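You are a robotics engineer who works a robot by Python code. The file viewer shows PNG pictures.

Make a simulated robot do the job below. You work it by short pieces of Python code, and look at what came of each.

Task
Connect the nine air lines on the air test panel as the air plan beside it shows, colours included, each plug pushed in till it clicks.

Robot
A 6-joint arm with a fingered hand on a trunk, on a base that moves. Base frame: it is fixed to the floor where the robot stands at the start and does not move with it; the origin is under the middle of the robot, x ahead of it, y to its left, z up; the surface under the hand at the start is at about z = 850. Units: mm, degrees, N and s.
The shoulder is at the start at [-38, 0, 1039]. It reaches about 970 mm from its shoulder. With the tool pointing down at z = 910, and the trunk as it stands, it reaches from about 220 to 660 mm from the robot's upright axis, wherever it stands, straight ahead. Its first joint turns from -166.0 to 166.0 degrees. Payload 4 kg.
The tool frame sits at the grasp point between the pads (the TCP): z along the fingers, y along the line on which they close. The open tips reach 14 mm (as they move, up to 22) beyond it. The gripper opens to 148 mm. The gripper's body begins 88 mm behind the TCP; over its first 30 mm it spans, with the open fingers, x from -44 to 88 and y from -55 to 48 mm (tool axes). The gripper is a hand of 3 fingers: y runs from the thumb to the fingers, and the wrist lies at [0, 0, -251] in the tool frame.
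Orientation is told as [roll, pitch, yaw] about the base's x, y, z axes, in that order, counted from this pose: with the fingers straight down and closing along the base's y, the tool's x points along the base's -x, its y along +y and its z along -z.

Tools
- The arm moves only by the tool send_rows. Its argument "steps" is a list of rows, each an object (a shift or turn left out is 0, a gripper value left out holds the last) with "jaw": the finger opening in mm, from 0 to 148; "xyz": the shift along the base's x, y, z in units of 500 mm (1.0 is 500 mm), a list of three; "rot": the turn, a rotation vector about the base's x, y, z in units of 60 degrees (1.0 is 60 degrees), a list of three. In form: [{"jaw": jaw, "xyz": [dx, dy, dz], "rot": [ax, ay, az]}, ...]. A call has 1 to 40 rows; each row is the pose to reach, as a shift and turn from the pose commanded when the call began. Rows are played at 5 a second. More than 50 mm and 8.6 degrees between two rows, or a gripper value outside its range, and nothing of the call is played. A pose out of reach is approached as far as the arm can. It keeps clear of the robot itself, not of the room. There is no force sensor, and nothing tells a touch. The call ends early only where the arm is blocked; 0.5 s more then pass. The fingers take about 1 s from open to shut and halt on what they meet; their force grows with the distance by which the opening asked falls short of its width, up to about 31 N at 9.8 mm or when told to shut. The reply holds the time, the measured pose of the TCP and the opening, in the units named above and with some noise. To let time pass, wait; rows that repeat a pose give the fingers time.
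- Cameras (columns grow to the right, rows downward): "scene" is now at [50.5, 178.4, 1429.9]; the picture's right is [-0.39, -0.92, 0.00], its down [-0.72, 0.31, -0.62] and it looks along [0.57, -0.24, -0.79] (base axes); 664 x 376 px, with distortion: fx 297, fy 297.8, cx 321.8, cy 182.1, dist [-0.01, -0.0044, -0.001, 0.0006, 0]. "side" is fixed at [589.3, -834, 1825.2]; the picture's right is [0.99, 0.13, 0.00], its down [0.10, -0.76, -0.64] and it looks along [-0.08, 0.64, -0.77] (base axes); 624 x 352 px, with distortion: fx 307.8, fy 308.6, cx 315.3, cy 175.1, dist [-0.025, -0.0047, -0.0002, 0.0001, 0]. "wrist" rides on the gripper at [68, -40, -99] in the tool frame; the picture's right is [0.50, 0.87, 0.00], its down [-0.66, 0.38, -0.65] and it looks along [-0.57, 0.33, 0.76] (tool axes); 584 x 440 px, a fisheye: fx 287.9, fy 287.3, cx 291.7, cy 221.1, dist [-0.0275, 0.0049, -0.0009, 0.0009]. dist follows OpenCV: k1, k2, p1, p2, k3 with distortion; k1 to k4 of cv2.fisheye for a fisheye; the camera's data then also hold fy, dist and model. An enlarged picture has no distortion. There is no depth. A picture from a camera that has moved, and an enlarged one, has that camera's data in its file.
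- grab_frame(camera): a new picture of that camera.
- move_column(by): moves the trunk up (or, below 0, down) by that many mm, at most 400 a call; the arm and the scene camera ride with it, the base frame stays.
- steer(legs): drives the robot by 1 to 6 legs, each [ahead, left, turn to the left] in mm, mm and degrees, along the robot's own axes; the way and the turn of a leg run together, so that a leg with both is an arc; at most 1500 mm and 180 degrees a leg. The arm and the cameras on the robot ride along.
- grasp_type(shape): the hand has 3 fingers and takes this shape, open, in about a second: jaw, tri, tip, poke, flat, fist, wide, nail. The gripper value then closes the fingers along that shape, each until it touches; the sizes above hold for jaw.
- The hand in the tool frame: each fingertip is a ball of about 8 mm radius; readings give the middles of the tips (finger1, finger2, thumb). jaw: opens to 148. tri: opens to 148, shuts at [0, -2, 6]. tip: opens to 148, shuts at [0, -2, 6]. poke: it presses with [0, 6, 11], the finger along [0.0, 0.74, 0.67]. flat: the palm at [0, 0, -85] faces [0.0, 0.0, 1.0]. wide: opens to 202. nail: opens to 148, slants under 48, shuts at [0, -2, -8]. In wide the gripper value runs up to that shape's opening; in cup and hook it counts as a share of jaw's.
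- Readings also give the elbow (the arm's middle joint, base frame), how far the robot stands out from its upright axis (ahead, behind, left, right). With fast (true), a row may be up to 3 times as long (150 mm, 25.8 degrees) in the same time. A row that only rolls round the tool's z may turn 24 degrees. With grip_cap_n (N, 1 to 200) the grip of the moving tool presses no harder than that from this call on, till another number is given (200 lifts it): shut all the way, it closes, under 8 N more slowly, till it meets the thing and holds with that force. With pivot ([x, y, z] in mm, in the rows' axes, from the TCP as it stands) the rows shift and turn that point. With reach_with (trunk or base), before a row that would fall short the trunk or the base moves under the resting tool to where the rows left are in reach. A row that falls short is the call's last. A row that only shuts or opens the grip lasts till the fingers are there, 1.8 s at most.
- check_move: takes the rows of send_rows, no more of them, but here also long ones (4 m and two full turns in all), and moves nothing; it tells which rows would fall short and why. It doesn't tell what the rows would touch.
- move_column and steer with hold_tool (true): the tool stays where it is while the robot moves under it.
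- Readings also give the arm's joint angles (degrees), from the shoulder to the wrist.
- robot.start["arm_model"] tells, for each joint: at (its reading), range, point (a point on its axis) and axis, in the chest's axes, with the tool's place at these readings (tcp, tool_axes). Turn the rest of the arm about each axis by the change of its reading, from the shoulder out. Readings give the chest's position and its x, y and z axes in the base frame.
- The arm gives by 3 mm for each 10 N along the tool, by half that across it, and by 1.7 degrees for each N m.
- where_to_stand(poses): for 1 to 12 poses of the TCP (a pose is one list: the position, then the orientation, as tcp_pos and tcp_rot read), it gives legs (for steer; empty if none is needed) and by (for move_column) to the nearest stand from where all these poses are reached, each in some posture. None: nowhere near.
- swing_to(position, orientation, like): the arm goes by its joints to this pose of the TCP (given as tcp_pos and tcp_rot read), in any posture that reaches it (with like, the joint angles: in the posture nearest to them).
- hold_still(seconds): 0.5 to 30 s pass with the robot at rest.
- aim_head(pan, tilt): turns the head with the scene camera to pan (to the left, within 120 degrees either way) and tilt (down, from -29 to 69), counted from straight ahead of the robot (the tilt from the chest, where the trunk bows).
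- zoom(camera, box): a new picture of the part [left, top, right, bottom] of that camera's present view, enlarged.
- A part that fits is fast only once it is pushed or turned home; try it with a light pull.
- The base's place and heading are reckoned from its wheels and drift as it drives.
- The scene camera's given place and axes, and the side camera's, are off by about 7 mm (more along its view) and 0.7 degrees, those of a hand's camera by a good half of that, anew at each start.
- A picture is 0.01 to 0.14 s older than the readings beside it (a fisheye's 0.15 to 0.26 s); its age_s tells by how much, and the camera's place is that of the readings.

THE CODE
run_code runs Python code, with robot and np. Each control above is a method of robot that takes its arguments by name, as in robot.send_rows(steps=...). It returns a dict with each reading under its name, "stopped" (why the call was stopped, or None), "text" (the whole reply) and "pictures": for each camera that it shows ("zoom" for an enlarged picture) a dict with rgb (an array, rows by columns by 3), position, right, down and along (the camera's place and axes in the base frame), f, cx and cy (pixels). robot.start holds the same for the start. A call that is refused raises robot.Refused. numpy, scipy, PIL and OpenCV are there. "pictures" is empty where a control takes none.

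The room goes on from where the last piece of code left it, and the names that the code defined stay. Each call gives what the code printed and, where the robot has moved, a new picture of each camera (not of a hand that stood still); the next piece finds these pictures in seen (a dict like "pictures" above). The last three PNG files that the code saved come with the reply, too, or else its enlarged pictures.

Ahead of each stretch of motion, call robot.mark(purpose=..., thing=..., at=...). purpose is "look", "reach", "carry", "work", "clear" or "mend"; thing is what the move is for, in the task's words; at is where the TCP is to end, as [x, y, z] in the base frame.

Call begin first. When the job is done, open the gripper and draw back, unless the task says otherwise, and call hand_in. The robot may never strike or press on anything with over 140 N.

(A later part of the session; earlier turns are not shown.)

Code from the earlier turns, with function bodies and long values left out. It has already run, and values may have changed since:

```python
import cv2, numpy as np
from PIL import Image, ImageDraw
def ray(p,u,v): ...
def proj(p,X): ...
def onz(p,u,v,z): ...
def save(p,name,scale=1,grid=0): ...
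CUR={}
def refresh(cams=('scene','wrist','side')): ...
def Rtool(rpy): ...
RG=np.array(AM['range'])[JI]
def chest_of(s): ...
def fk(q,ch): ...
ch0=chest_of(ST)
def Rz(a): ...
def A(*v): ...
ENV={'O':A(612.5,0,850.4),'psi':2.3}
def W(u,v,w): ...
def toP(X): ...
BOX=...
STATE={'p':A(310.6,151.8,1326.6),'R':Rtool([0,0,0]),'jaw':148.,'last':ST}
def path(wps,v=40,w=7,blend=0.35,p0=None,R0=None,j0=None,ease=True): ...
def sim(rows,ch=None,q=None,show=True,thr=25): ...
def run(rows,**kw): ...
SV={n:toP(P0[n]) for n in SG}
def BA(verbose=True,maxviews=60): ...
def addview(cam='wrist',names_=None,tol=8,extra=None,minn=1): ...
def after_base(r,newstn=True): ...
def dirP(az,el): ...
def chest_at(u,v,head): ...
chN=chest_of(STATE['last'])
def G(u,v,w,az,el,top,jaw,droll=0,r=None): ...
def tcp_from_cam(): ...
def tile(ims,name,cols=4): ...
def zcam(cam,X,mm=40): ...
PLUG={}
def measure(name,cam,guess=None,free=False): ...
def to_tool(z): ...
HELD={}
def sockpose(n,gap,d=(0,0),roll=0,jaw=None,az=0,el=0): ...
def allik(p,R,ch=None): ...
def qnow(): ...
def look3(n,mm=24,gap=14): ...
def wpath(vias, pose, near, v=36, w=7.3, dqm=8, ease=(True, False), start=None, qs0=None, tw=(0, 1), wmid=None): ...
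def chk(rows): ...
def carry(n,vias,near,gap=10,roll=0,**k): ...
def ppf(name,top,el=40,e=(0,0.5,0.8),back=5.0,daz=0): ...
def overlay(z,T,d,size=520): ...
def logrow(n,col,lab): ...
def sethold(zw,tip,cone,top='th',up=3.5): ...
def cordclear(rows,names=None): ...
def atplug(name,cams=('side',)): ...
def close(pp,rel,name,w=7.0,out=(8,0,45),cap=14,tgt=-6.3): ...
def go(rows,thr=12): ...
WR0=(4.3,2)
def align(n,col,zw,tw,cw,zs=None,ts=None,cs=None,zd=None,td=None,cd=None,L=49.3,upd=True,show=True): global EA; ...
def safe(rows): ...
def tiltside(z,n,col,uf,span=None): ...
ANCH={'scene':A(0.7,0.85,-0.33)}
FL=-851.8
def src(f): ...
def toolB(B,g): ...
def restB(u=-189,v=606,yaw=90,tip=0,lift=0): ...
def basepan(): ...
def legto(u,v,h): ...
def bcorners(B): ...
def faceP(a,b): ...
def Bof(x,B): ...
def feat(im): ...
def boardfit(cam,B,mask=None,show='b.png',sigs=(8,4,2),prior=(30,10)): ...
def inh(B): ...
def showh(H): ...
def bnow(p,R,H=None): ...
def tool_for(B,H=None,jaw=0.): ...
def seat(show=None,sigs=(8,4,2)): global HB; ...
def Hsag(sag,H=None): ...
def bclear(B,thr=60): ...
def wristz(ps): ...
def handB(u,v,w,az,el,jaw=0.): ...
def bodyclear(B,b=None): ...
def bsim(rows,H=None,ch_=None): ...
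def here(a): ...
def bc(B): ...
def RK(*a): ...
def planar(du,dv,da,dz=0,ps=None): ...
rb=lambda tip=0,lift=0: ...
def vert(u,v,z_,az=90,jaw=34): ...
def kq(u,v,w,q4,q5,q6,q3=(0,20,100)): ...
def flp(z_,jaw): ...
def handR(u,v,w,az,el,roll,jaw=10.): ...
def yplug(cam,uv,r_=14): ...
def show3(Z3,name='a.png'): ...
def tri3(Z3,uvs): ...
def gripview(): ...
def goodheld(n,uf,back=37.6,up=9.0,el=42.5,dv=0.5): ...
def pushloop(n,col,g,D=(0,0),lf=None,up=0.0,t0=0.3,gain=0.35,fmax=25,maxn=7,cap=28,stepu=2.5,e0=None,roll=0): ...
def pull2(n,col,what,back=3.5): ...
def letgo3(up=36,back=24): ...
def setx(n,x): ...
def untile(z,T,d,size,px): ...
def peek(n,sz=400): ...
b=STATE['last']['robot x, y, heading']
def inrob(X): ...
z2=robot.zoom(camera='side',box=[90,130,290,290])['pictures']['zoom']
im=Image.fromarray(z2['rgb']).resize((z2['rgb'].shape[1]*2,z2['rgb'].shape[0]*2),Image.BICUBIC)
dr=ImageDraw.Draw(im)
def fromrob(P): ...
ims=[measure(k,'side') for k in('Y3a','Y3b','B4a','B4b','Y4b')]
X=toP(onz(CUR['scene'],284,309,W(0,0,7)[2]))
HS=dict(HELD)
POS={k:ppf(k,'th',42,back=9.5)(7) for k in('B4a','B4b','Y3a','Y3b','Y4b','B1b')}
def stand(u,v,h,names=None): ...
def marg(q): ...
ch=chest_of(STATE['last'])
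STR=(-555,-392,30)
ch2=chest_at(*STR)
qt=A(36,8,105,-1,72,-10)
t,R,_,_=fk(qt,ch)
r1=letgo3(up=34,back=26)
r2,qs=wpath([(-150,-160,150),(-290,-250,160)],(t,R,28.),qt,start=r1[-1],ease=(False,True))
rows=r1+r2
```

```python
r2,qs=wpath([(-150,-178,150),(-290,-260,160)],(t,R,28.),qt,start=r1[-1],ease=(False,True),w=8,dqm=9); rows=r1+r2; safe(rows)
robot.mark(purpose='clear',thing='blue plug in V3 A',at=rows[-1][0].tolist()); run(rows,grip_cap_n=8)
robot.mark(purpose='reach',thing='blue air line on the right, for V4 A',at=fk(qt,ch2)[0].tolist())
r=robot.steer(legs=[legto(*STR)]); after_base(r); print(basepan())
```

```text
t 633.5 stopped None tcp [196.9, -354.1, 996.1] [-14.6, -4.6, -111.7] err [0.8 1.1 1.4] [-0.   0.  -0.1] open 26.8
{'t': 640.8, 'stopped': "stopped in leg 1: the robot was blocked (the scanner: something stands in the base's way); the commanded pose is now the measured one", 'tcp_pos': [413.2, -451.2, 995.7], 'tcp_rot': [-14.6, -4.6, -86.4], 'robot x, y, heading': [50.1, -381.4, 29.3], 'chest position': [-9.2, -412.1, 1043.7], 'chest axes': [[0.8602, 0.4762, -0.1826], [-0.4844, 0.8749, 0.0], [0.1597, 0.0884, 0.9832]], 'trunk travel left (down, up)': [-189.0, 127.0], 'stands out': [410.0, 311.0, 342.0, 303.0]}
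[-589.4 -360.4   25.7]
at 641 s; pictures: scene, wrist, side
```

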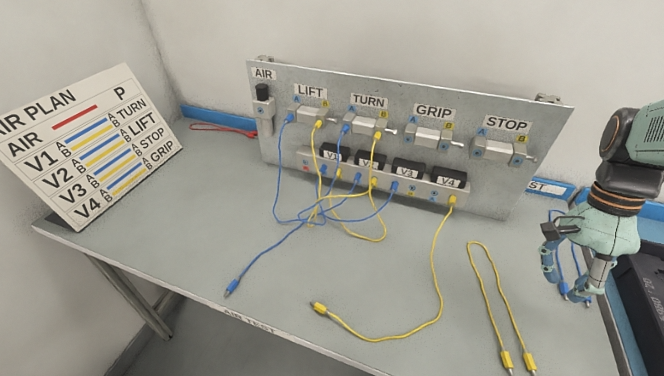

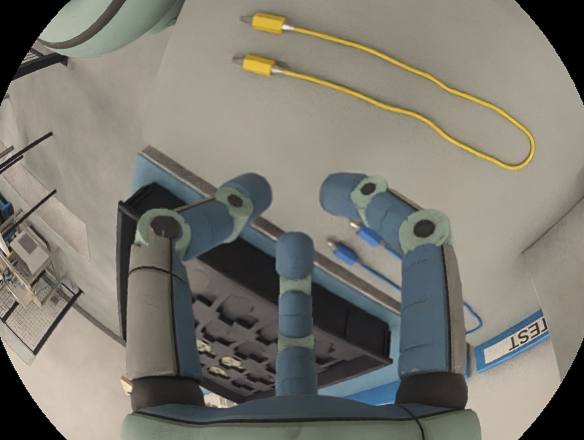

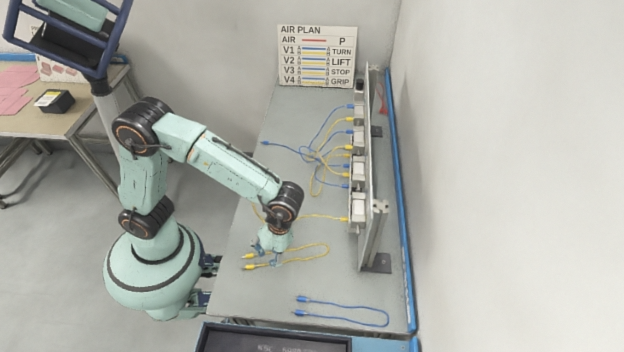

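```python
refresh(); addview('scene',tol=16); BA(); print(basepan())
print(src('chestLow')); print(ch0,chN); print(robot.start['chest position'] if 'chest position' in robot.start else robot.start.keys())
ims=[measure(k,'side') for k in('B4a','B4b')]
def rep(names,ch=None,els=(42,)):
    for k in names:
        for el in els:
            ps=ppf(k,'th',el,back=9.5)(7) if k in PLUG else None
            print(k,el,[(q.round().astype(int).tolist(),round(marg(q))) for q in allik(*ps[:2],ch)])
rep(['B4a','B4b'],els=(42,46,50))
```

```text
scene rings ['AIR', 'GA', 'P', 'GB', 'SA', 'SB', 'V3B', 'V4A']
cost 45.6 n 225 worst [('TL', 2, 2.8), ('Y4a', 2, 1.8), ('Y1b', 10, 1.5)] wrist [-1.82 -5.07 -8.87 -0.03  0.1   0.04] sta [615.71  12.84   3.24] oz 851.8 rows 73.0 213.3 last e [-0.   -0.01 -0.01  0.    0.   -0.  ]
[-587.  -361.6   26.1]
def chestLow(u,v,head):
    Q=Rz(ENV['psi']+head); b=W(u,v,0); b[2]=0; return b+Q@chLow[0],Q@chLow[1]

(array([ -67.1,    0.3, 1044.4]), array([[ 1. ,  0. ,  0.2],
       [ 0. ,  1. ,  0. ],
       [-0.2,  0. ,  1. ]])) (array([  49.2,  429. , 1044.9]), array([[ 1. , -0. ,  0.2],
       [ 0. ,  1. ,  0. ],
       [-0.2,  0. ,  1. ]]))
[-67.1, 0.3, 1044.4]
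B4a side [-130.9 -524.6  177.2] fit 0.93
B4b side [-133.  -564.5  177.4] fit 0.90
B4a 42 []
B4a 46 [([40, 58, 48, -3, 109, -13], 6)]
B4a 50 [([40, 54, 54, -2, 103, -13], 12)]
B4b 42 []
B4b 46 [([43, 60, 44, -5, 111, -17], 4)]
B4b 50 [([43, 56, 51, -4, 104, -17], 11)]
at 641 s; pictures: 2306_zoom.png, 2307_zoom.png, 2308_zoom.png
```

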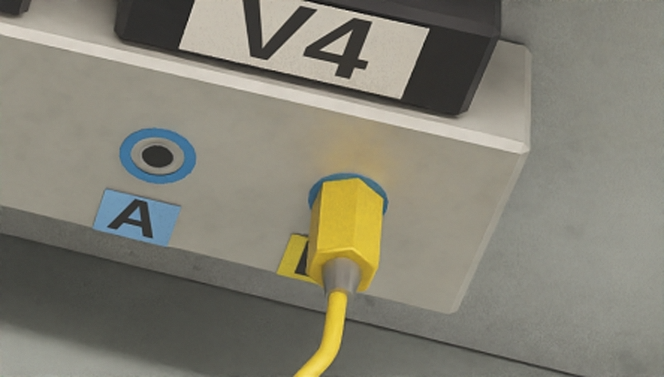

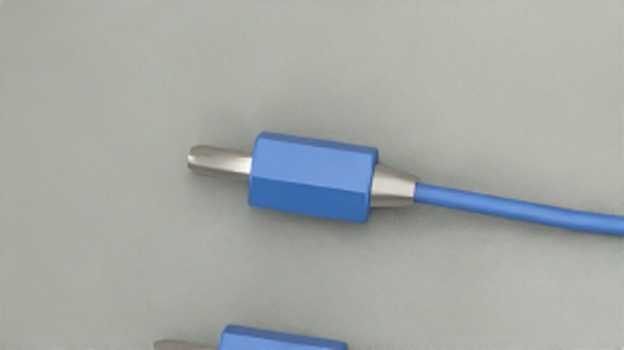

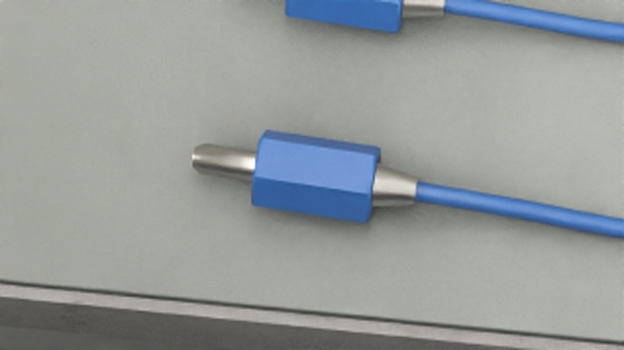

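```python
def reach2(name,el,vias,near,back=9.5,pre=((32,-14,5),(12,-3,1.5)),w=7.0,**k):
    P=lambda de:ppf(name,'th',el+de,back=back)
    rows,qs=wpath(vias,P(pre[0][2])(w+pre[0][0],fwd=pre[0][1]),near,**k)
    rows+=path([P(de)(w+a,fwd=b) for a,b,de in pre[1:]]+[P(0)(w)+(7,)],v=15,p0=rows[-1][0],R0=rows[-1][1],j0=rows[-1][2],ease=False); chk(rows); cordclear(rows); print(qs[[0,len(qs)//2,-1]].round()); return rows,P(0)
STATE['jaw']=28.
rows,pp=reach2('B4a',45,[(-150,-490,110)],(-3,109,-13)); safe(rows)
for p,R,j in rows[::2]: print(toP(p).round(),end=' ')
```

```text
12 rows; ik err 0.0 max dq 8 limit margin 4 min|q5| 75 q [ 39.5  58.8  46.4  -2.8 110.7 -13.1] [(-2, 'tip-table', 11), (4, 'finger-table', 11)]
every row is in reach
cords {'B2': (399, 'cam', 0), 'B3': (403, 'cam', 2), 'Y2': (446, 'cam', 0), 'Y1': (332, 'cam', 1)}
[[ 36.  11. 101.  -1.  75. -10.]
 [ 38.  36.  70.  -2.  95. -12.]
 [ 40.  55.  47.  -2. 109. -13.]]
[-216. -456.  142.] [-173. -476.  126.] [-141. -496.  102.] [-119. -516.   68.] [-118. -526.   39.] [-124. -525.   24.]
at 641 s; pictures: scene, wrist, side
```

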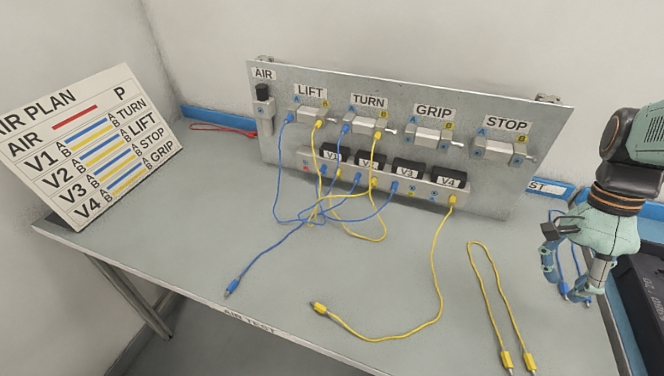

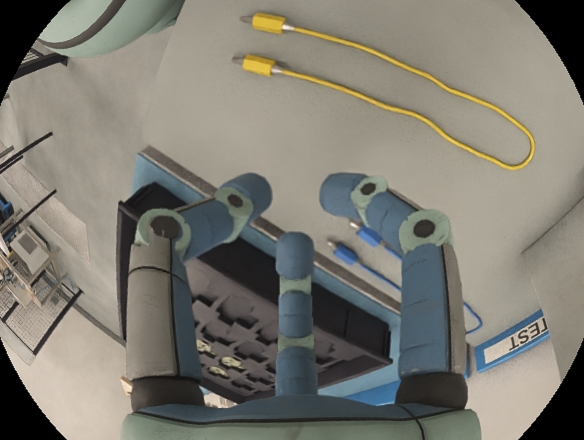

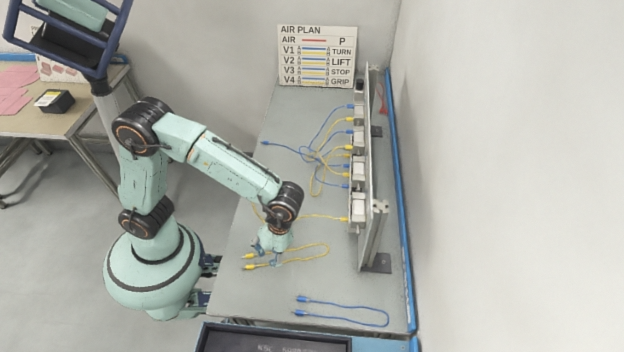

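```python
robot.mark(purpose='reach',thing='blue air line plug for V4 A',at=rows[-1][0].tolist())
run(rows,grip_cap_n=8); rel=atplug('B4a'); z=zcam('wrist',W(PLUG['B4a'][0],PLUG['B4a'][1],7),38); save(z,'a.png'); zd=zcam('side',W(PLUG['B4a'][0],PLUG['B4a'][1],7),60); save(zd,'b.png')
```

```text
t 643.4 stopped None tcp [519.8, -518.9, 871.3] [-45.0, 0.1, -89.6] err [-0.8 -0.2  1.3] [ 0.1  0.  -0. ] open 26.8
B4a wrist [-129.2 -524.7  176.4] fit 0.73
tips mid [-8.5  0.6  7.7] wrist fit [-1.7  0. ] -> tips rel. plug [-6.7  0.5] daz -0.8
at 643 s; pictures: scene, wrist, side, m.png, a.png, b.png
```

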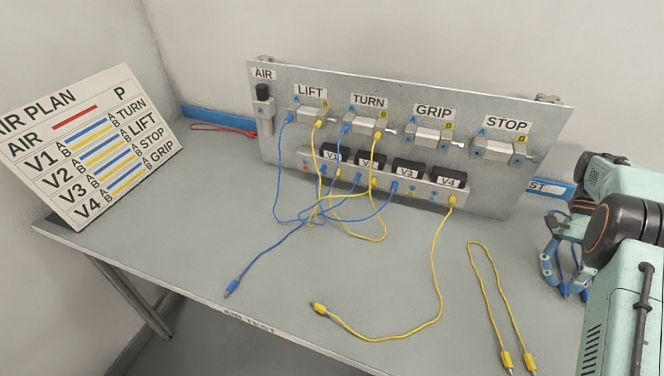

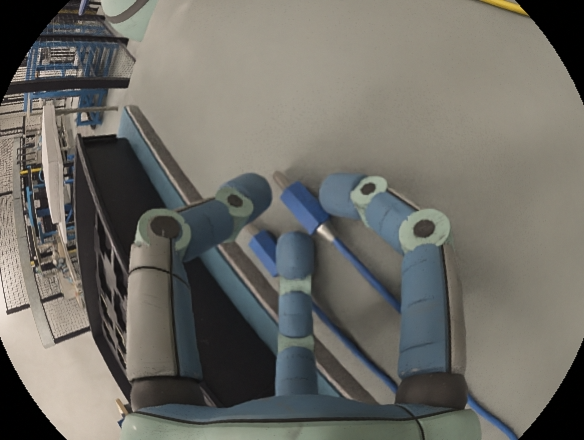

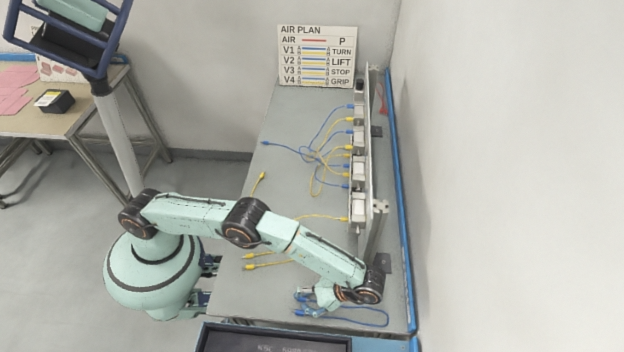

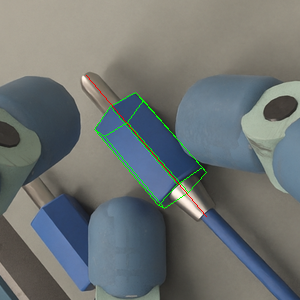

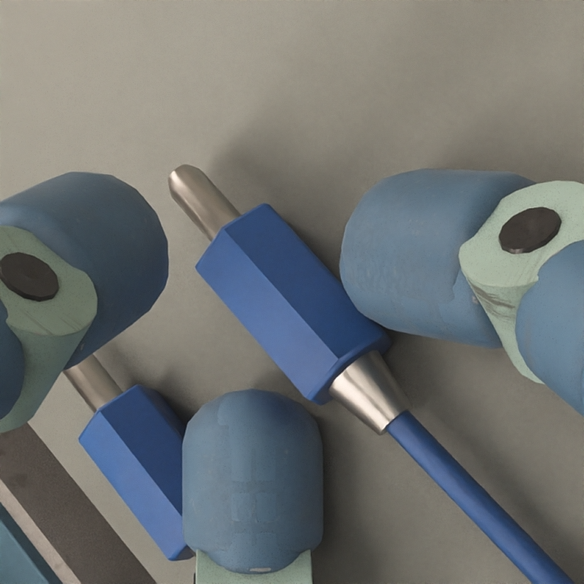

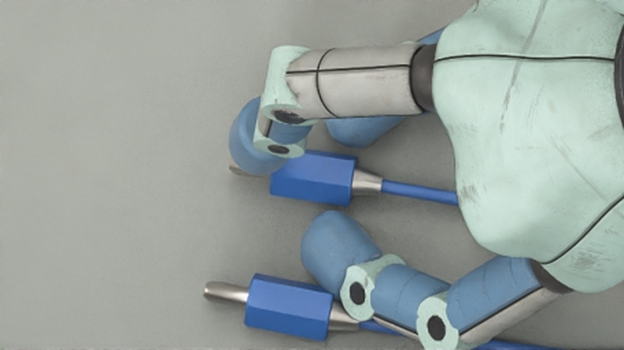

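```python
robot.mark(purpose='carry',thing='blue air line plug to V4 A',at=sockpose('V4A',10)[0].tolist())
close(pp,rel,'B4a',w=5.6,out=(16,-4,45),tgt=-8.0); zw=gripview()
```

```text
t 650.2 stopped None tcp [524.5, -518.3, 868.0] [-44.8, 0.1, -89.6] err [ 0.3 -0.   1.7] [ 0.1 -0.2 -0. ] open 16.1
[[12.2, 3.0, 3.5], [-12.5, 2.6, 3.7], [-0.1, -9.4, 1.8]]
t 651.8 stopped None tcp [507.5, -514.5, 910.4] [-45.0, -0.2, -89.5] err [-0.7 -0.1 -0.9] [-0.2 -0.   0.1] open 16.9
[[10.8, 3.0, 2.9], [-11.8, 2.2, 3.2], [0.2, -7.0, 1.5]]
at 652 s; pictures: scene, wrist, side, a.png, b.png
```

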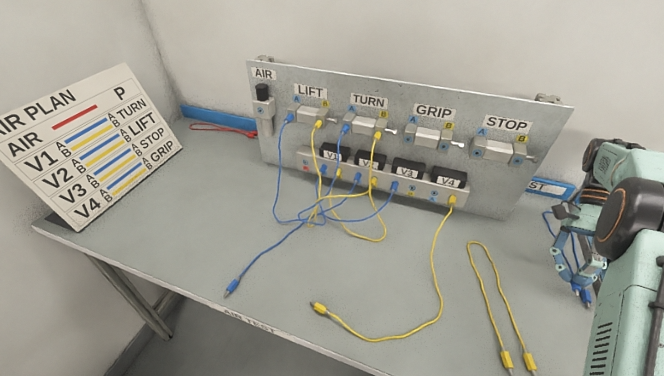

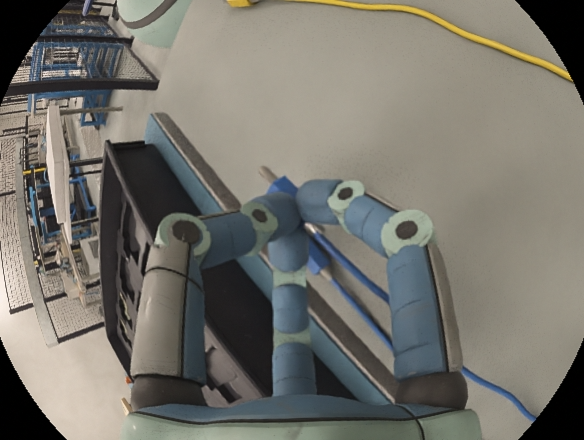

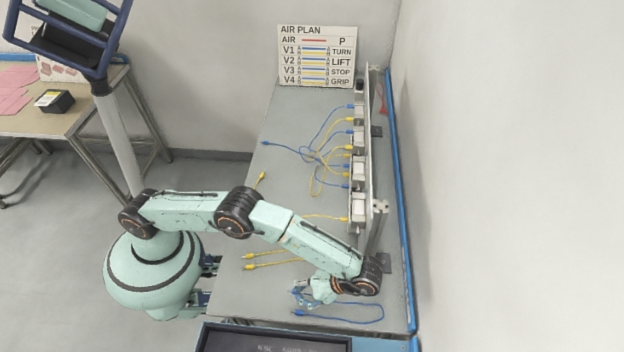

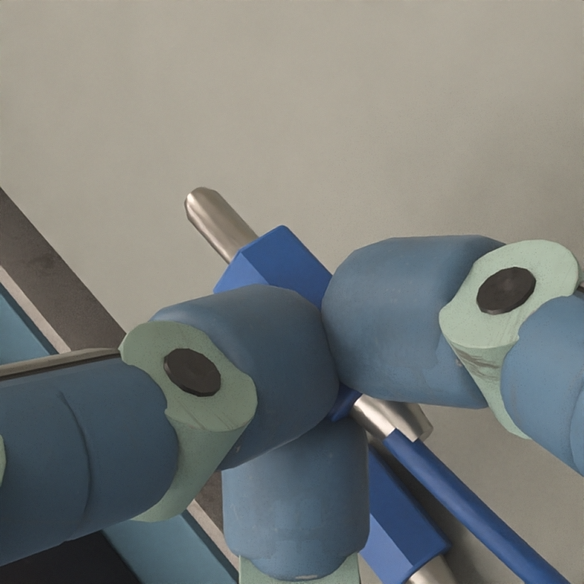

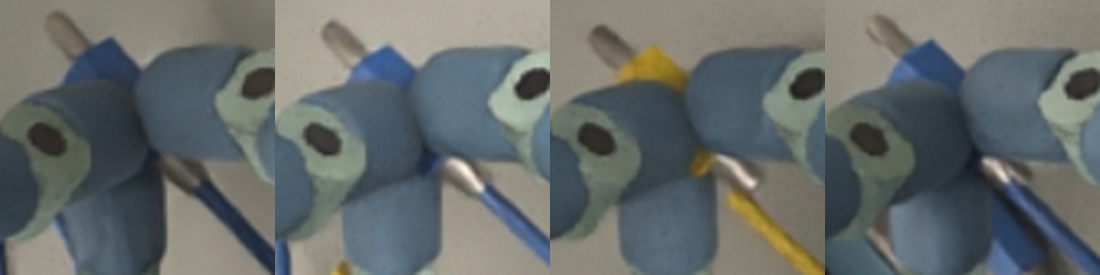

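```python
sethold(zw,(194,194),(414,446),up=1.5); print('pitch',np.degrees(np.arccos(HELD['ax'][2])))
ROLL=0
print([q.round() for q in allik(*sockpose('V4A',10)[:2])]); mid=G(-190,-380,120,90,52,'th',8); print([q.round() for q in allik(*mid[:2])])
```

```text
tip [ -0.7 -21.5  32.4] cone [ 0.3 13.2 -3.8] pitch above tool z 43.7 yaw -1.2
{'tip': array([ -0.7, -22.1,  31.8]), 'ax': array([-0. , -0.7,  0.7]), 'top': 'th'}
pitch 45.193642573418835
[array([   4.,   14.,  119., -108.,   17.,  -55.]), array([  4.,  14., 119.,  72., -17., 125.])]
[array([  48.,   14.,  109., -136.,  -74., -135.]), array([ 48.,  14., 109.,  44.,  74.,  45.])]
at 652 s; pictures: none, as the robot has not moved
```

```python
rows=carry('V4A',[(-190,-450,105),(-200,-330,125),(-140,-245,110)],(72,-17,125),roll=ROLL,wmid=(44,66,50)); cordclear(rows)
for p,R,j in rows[::3]:
    a=Rz(-ENV['psi'])@R@HELD['ax']; th=Rz(-ENV['psi'])@R@A(0,-1,0); print(np.degrees([np.arctan2(a[1],a[0]),-np.arcsin(a[2])]).round(),end=' ')
```

```text
29 rows; ik err 0.0 max dq 7 limit margin 5 min|q5| 3 q [  4.3  14.  118.8  71.8 -16.9 125.3] []
every row is in reach
[[ 41.  51.  55.  -0. 110. -11.]
 [ 43.   7. 117.  46.  63.  53.]
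 [  3.  10. 124.  70. -18. 128.]]
[-181. -512.   57.] [-201. -481.   73.] [-212. -451.   86.] [-215. -422.   94.] [-212. -391.  100.] [-207. -358.  105.] [-201. -324.  109.] [-191. -293.  110.] [-171. -264.  107.] [-141. -239.  102.] [-111. -226.   97.] [ -83. -222.   91.] [ -54. -223.   83.] [ -26. -226.   74.] [ -10. -226.   72.] cords {'B2': (190, 'hand', 28), 'B3': (157, 'finger', 28), 'Y2': (252, 'hand', 25), 'Y1': (117, 'hand', 28)}
[175.   0.] [154.   4.] [133.   7.] [112.   9.] [91. 11.] [69. 13.] [48. 12.] [27.  8.] [7. 3.] [-0.  0.]
at 652 s; pictures: scene, wrist, side
```

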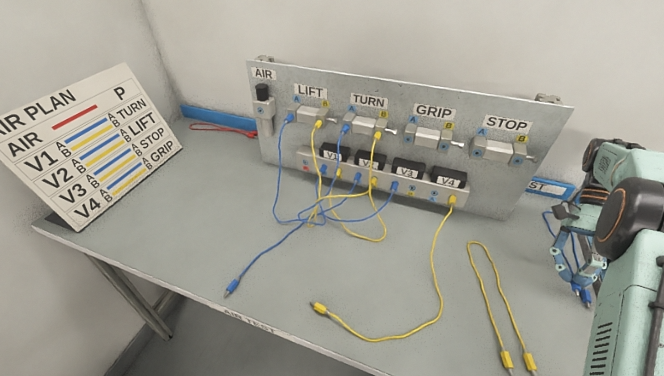

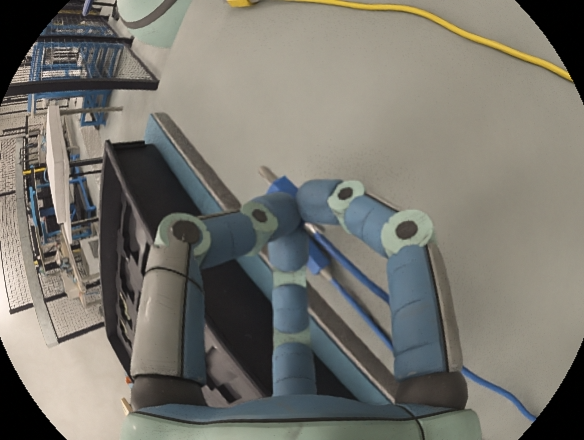

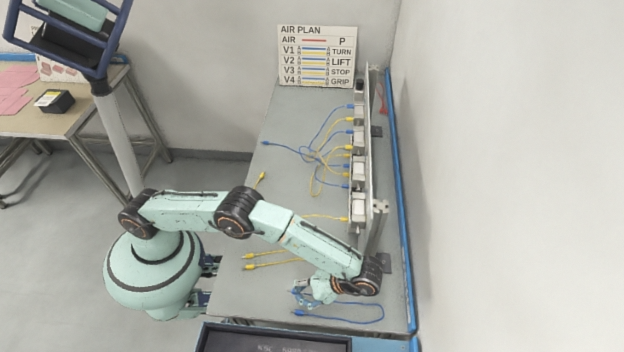

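```python
go(rows); print(qnow()); zw,zs,zd=look3('V4A'); save(zw,'a.png'); save(zs,'b.png'); save(zd,'c.png')
```

```text
t 658.6 stopped None tcp [580.4, -214.5, 932.4] [-44.8, 1.0, 92.0] err [-0.   0.5  1.1] [ 0.2  0.  -0.1] open 15.9
[  4.1  13.7 119.2  71.7 -17.  125.7]
at 659 s; pictures: scene, wrist, side, a.png, b.png, c.png
```

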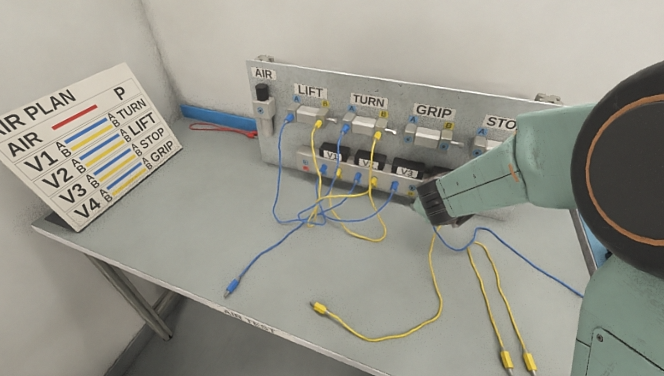

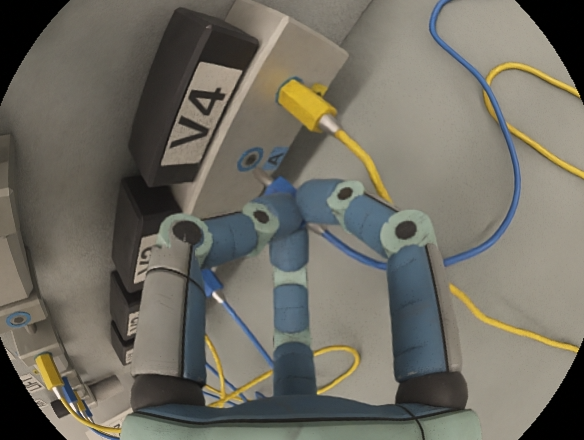

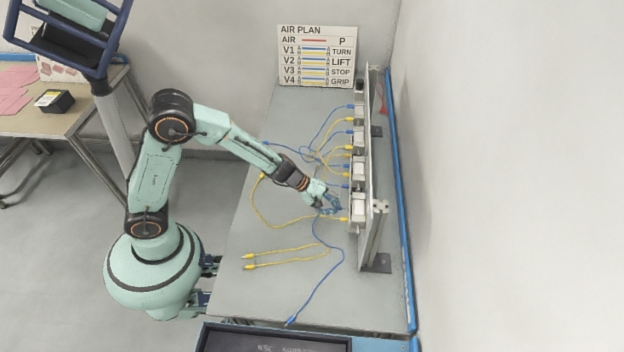

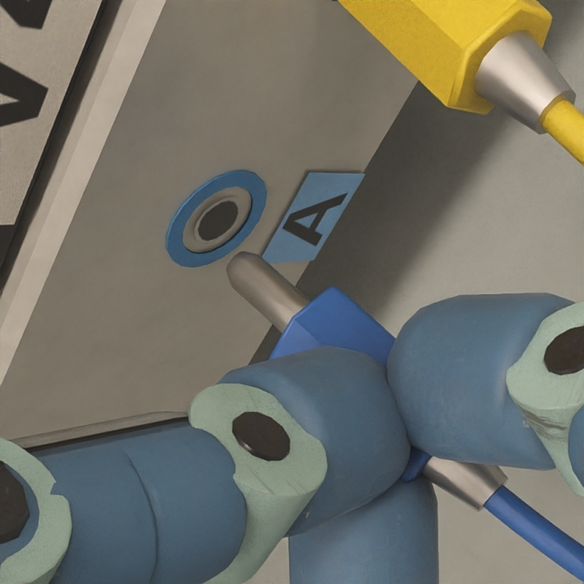

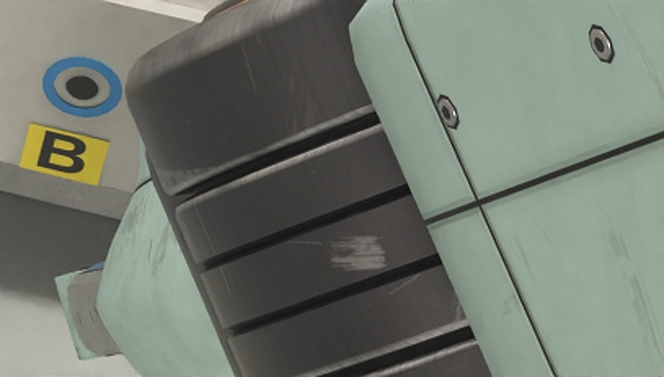

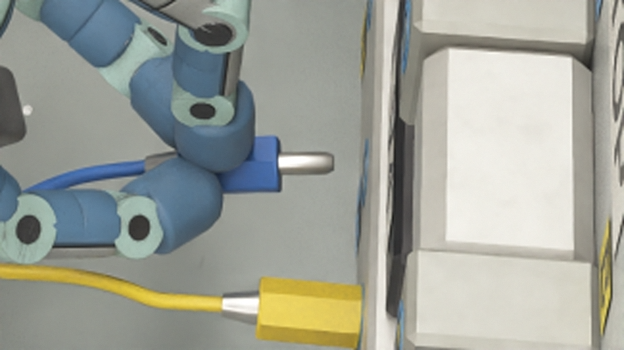

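```python
H0=dict(HELD)
x=align('V4A','b',zw,(235,260),(494,494),None,None,None,zd,(334,163),(146,165))
print(H0,HELD); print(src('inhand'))
z3=zcam('side',W(-150,-590,7),70); save(z3,'c.png')
```

```text
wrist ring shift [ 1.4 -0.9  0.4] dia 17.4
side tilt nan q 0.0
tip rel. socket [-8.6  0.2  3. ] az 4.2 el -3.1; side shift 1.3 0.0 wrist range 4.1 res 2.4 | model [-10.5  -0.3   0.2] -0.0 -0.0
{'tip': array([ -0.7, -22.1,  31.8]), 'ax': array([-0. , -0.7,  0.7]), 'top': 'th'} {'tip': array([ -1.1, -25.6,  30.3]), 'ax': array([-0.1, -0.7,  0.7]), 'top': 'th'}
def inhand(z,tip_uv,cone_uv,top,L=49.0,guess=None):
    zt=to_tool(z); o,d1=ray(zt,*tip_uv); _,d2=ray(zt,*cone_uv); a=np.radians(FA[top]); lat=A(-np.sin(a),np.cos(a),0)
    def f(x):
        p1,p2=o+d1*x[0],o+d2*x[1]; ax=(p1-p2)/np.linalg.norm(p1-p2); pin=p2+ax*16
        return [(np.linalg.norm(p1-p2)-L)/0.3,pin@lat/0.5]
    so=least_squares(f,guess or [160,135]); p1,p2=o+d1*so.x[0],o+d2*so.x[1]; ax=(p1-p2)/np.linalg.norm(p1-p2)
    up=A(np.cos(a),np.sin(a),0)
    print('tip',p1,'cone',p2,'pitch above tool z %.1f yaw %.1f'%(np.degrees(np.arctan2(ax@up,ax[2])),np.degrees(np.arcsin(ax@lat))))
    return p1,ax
at 659 s; pictures: al.png, c.png
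```

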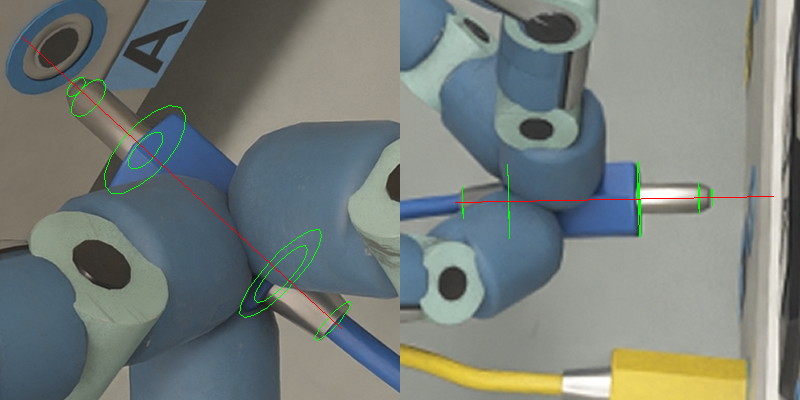

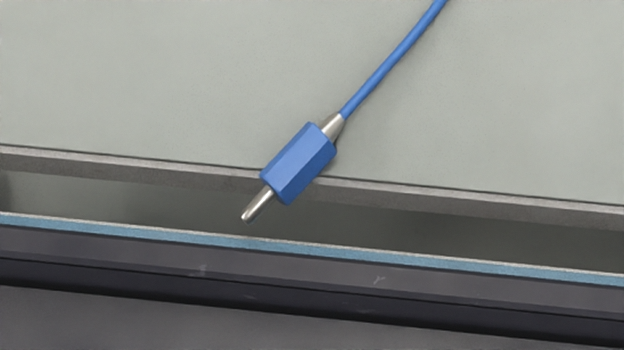

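```python
robot.mark(purpose='work',thing='push the blue plug into V4 A',at=sockpose('V4A',-15,roll=ROLL)[0].tolist())
rows=path([sockpose('V4A',4,jaw=8,roll=ROLL)],v=6,w=4); sim(rows); run(rows); zw,zs,zd=look3('V4A'); save(zw,'a.png'); save(zs,'b.png'); save(zd,'c.png')
```

```text
3 rows; ik err 0.0 max dq 13 limit margin 30 min|q5| 18 q [  1.2  16.2 113.3  98.3 -23.7 100.9] [(21, 'tip-manif', 2), (23, 'finger-manif', 2)]
t 659.5 stopped None tcp [585.6, -210.4, 931.1] [-42.2, 6.1, 88.1] err [0.4 1.1 0.9] [-0.2 -0.   0.2] open 15.9
at 660 s; pictures: scene, wrist, side, a.png, b.png, c.png
```

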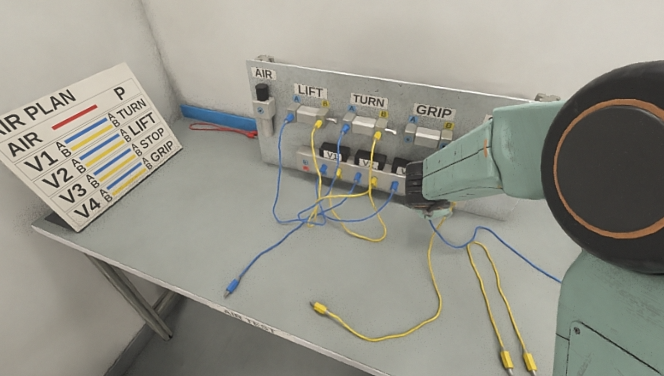

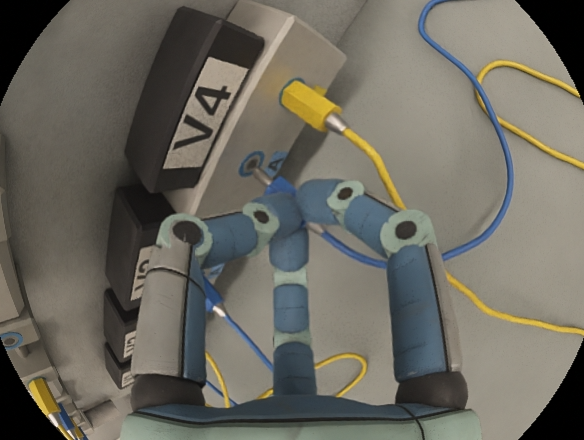

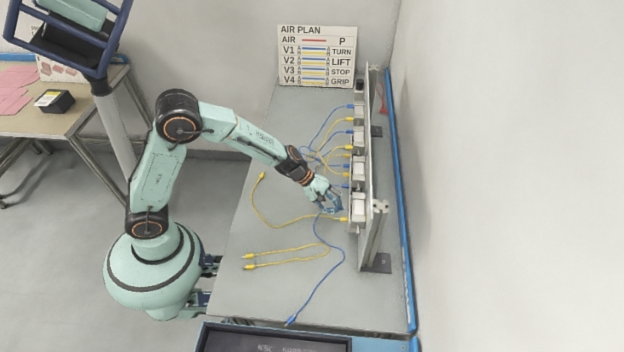

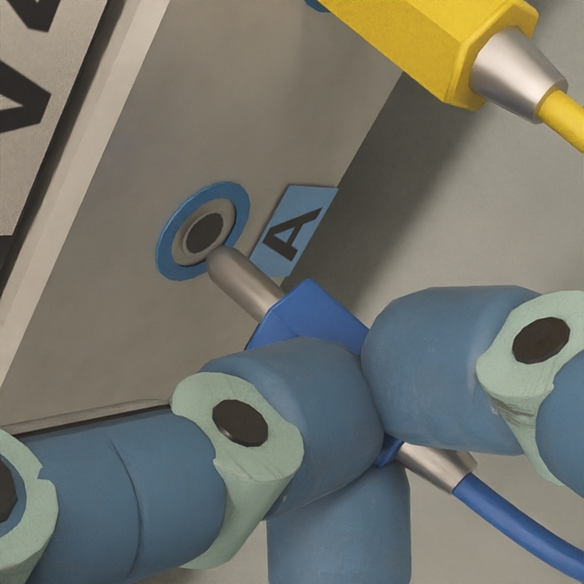

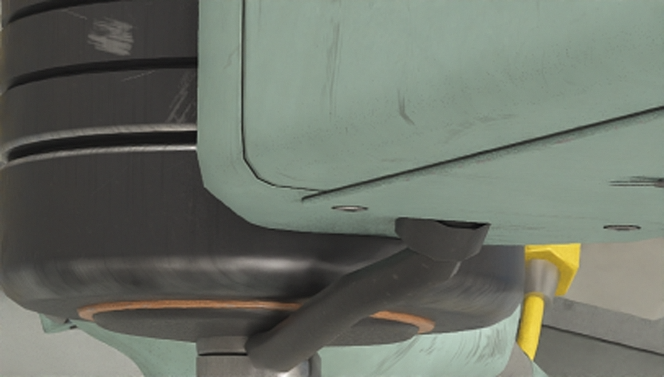

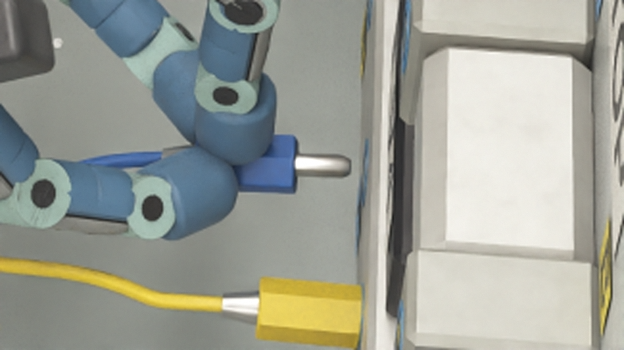

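```python
x=align('V4A','b',zw,(214,256),(465,483),None,None,None,zd,(351,167),(163,159))
```

```text
wrist no ring: stored shift
side tilt nan q 0.0
tip rel. socket [-3.9  2.3 -0.1] az -0.3 el -2.4; side shift 0.2 0.1 wrist range 3.5 res 1.7 | model [-4.   1.9  0.1] 0.3 0.1
at 660 s; pictures: al.png
```

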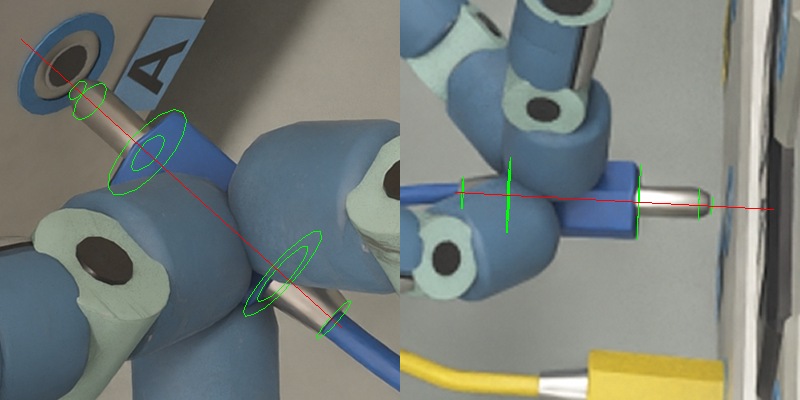

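```python
d=dirP(0,0); T=W(*(SV['V4B']+A(14.3-1.2,0,0)))
print(proj(zd,np.array([W(*(SV['V4B']+A(u,0,0))) for u in(-1.2,-26,-36)]+[W(*SV['V4A'])])).round(1), tiltside(zd,'V4B','y',-1.2))
zw2=zcam('wrist',W(*(0.5*(SV['V4A']+SV['V4B'])-A(15,0,0))),50); aw=dict(zw2); aw['position']=zw2['position']+ANCH['wrist']
tile([overlay(zd,T,d,560),overlay(aw,T,d,560)],'a.png',2)
```

```text
[[358.9 322.2]
 [260.5 314.8]
 [221.  311.8]
 [367.6 177. ]] (np.float64(1.1529894461101553), np.float64(-6.615139402435199), 1.0)
at 660 s; pictures: a.png
```

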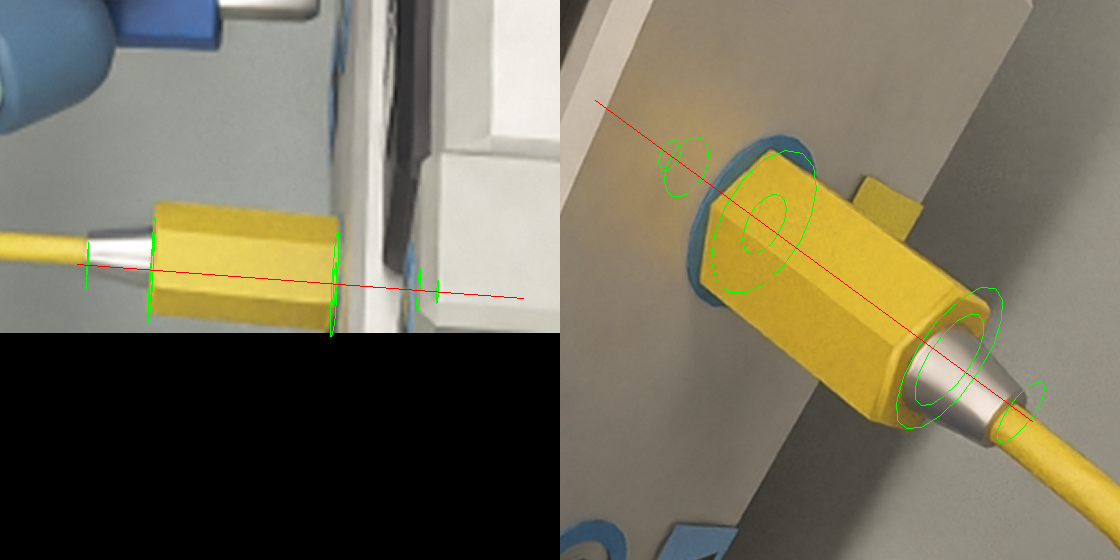

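```python
def setanch(z,n,uv):
    X=W(*SV[n]); o,d_=ray(z,*uv); ANCH[z['cam']]=(X-o)-d_*((X-o)@d_); print(ANCH[z['cam']])
setanch(zw,'V4A',(203,230.5)); SIDE0=(1.7,0.4)
x=align('V4A','b',zw,(214,256),(465,483),None,None,None,zd,(351,167),(163,159),upd=False)
```

```text
[ 1.7 -1.3  0.5]
wrist no ring: stored shift
side tilt -1.8 q 1.0
tip rel. socket [-3.3  2.2 -1. ] az -1.6 el -5.1; side shift 1.1 0.5 wrist range 3.1 res 2.8 | model [-3.9  4.3 -0.1] 0.1 -2.3
at 660 s; pictures: al.png
```

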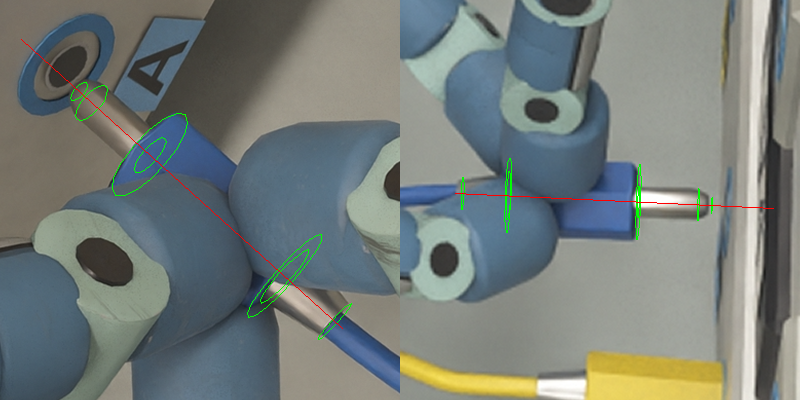

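```python
setx('V4A',(-3.6,1.9,-0.4,-0.2,-2.8))
rows=path([sockpose('V4A',2,jaw=8,roll=ROLL)],v=4,w=3); sim(rows); run(rows); zw,zs,zd=look3('V4A'); save(zw,'a.png'); save(zd,'c.png')
```

```text
1 rows; ik err 0.0 max dq 13 limit margin 36 min|q5| 23 q [  2.3  16.1 111.2 110.  -22.9  88.1] [(19, 'tip-manif', 0), (21, 'finger-manif', 0), (23, 'finger-valves', 0), (25, 'tip-valves', 0)]
t 660.2 stopped None tcp [586.4, -213.7, 932.2] [-39.6, 5.9, 88.0] err [-0.8 -0.2 -0.3] [ 0.  -0.3 -0.4] open 15.9
at 660 s; pictures: scene, wrist, side, a.png, c.png
```

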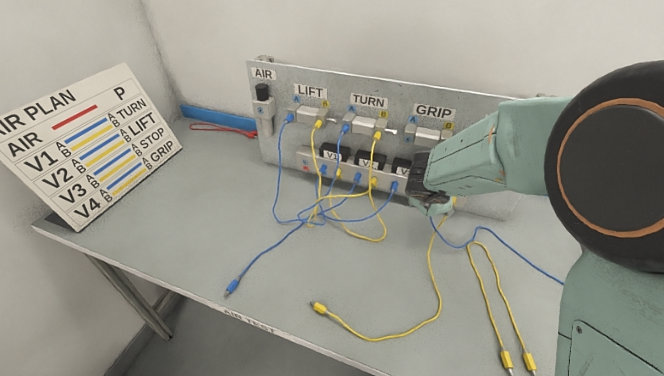

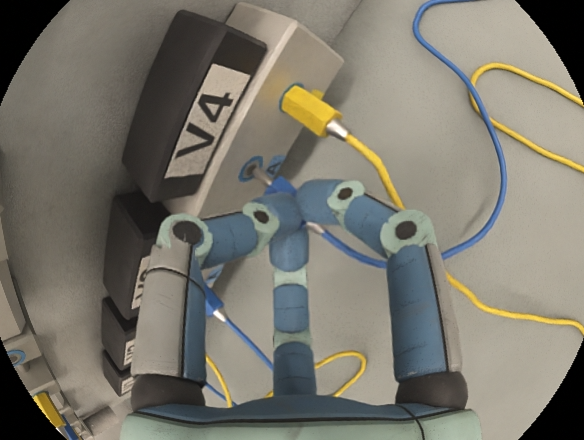

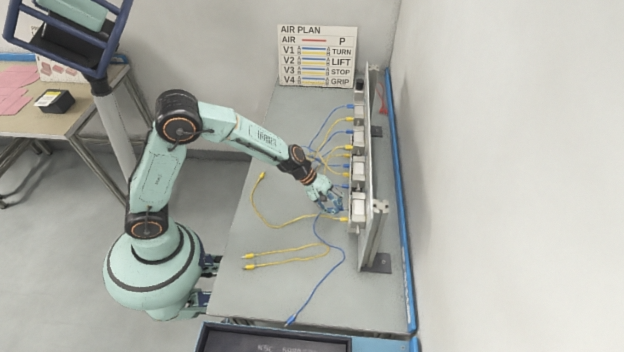

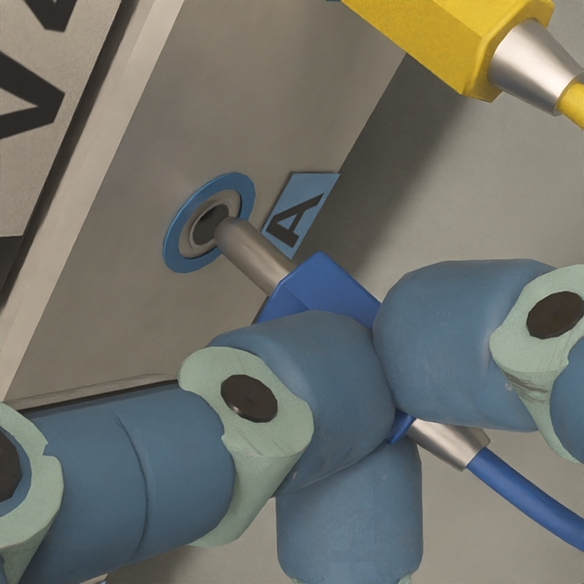

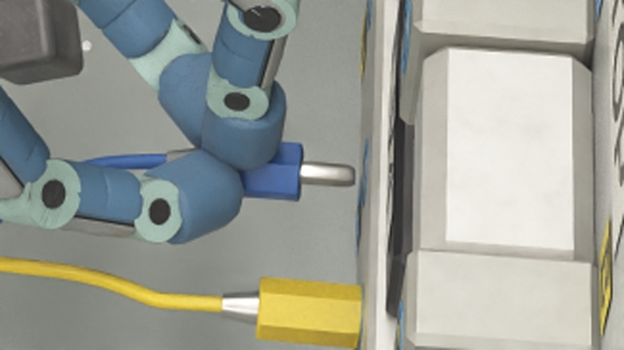

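```python
setx('V4A',(-2.3,-0.6,-0.4,0,0)); LF=0
rows=path([sockpose('V4A',0.8,jaw=8,roll=ROLL),sockpose('V4A',-8,jaw=8,roll=ROLL)],v=3.5,blend=0.2); sim(rows)
run(rows); z=logrow('V4A','b',-8)
zw,zs,zd=look3('V4A'); save(zw,'a.png'); save(zd,'c.png')
```

```text
4 rows; ik err 0.0 max dq 3 limit margin 36 min|q5| 23 q [  2.7  17.2 109.1 112.1 -22.9  85.6] [(9, 'tip-manif', 3), (12, 'finger-manif', 3), (12, 'finger-valves', 3), (15, 'tip-valves', 3)]
t 661.3 stopped None tcp [595.1, -211.8, 933.0] [-39.6, 5.9, 88.0] err [-2.4  0.5  0.1] [ 0.  -0.3 -0.4] open 16.0
    -8 cmd [-30.9   1.6   8.1] err [-2.3  0.7  0.1] hex -10.09 ( 0.0) rear-up  -0.5 deg (edge -6.8 q 1.0) [ 3.   2.9 -4.9]
at 661 s; pictures: scene, wrist, side, a.png, c.png
```

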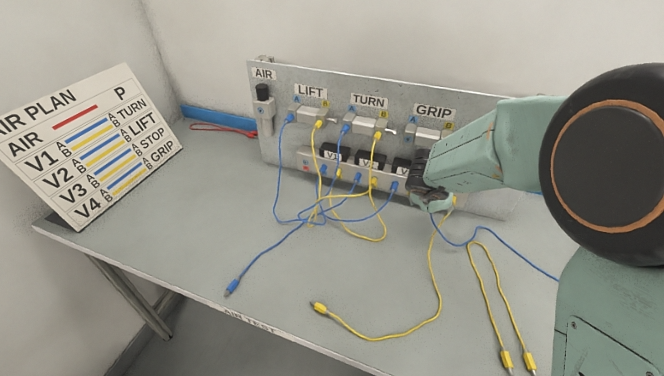

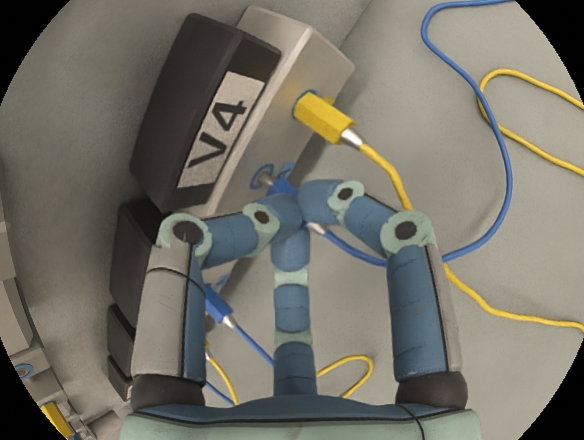

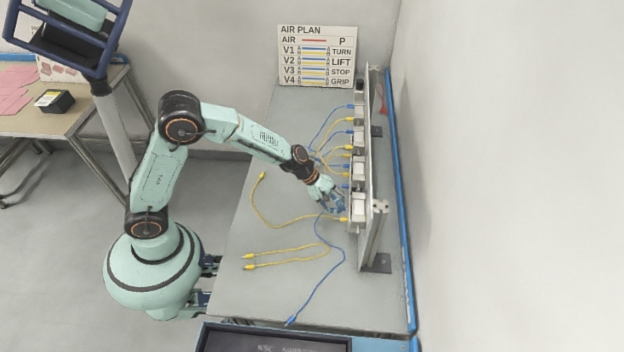

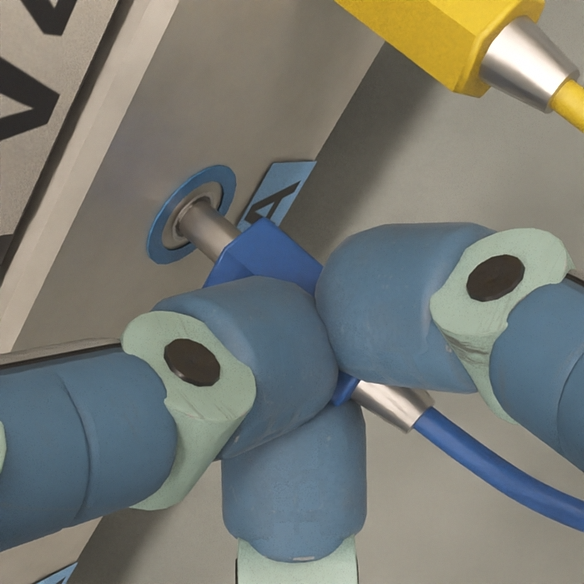

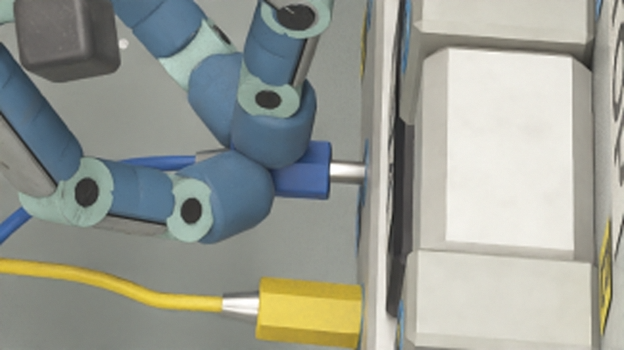

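```python
def rear(n,zw,cw,zd,cd,rng=None):
    rng=WR0[0] if rng is None else rng
    X0=W(*SV[n]); q=dict(zw); q['position']=zw['position']+ANCH['wrist']; rw=X0-q['position']; rw/=np.linalg.norm(rw); q['position']=q['position']+rw*rng
    us=np.arange(-60,-25,0.05); uv=proj(zd,np.array([W(*(SV[n]+A(u,0,0))) for u in us])); u=us[np.argmin(np.abs(uv[:,0]-cd[0]))]
    o,d_=ray(q,*cw); o=toP(o)-SV[n]; d_=Rz(-ENV['psi'])@d_; P=o+d_*(u-o[0])/d_[0]; print(n,'rear at',P.round(1),'ray',d_.round(2)); return P
setanch(zw,'V4A',(191.5,214))
for rg in (0,4.3):
    rear('V4A',zw,(422,417),zd,(196,160),rg); rear('V4B',zw,(562,94),zd,(223,303),rg)
```

```text
[ 1.4 -0.4  0.5]
V4A rear at [-44.5   1.4  -2.7] ray [ 0.2  0.4 -0.9]
V4B rear at [-35.5   0.6   1.5] ray [ 0.2  0.1 -1. ]
V4A rear at [-44.5  -2.    4.4] ray [ 0.2  0.4 -0.9]
V4B rear at [-35.5   0.    5.7] ray [ 0.2  0.1 -1. ]
at 661 s; pictures: none, as the robot has not moved
```

```python
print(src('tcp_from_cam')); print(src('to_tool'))
zt=to_tool(zw); o,d2=ray(zt,422,417); print('cam in tool',o.round(1),'ray',d2.round(2))
Tn,Rn=tcp_from_cam(); Tr=np.array(STATE['last']['tcp_pos']); print('tcp cam',(toP(Tn)-SV['V4A']).round(1),'tcp read',(toP(Tr)-SV['V4A']).round(1))
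pin0=A(0.0,2.0,7.7)
for nm,pin in (('now',A(-0.1,2.05,7.7)),):
    print((toP(Tr+Rn@pin)-SV['V4A']).round(1))
# typical seated poses for comparison
for n_,tp,R_ in (('V3A',A(-23.8,-3.0,10.7),Rtool([-44.2,-13.5,94.8])),('TB',A(-23.3,2,10.1),Rtool([-38.8,12.1,93.5]))):
    print(n_,(tp+Rz(-3.5)@R_@pin0).round(1))
```

```text
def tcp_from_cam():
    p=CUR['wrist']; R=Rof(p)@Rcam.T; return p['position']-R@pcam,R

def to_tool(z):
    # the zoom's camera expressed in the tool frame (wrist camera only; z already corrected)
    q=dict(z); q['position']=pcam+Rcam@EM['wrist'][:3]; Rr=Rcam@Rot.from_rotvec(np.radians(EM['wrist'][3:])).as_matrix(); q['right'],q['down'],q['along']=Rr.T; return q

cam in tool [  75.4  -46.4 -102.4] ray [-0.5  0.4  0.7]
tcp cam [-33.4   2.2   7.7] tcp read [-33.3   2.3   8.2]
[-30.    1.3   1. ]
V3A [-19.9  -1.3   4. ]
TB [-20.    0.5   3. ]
at 661 s; pictures: none, as the robot has not moved
```

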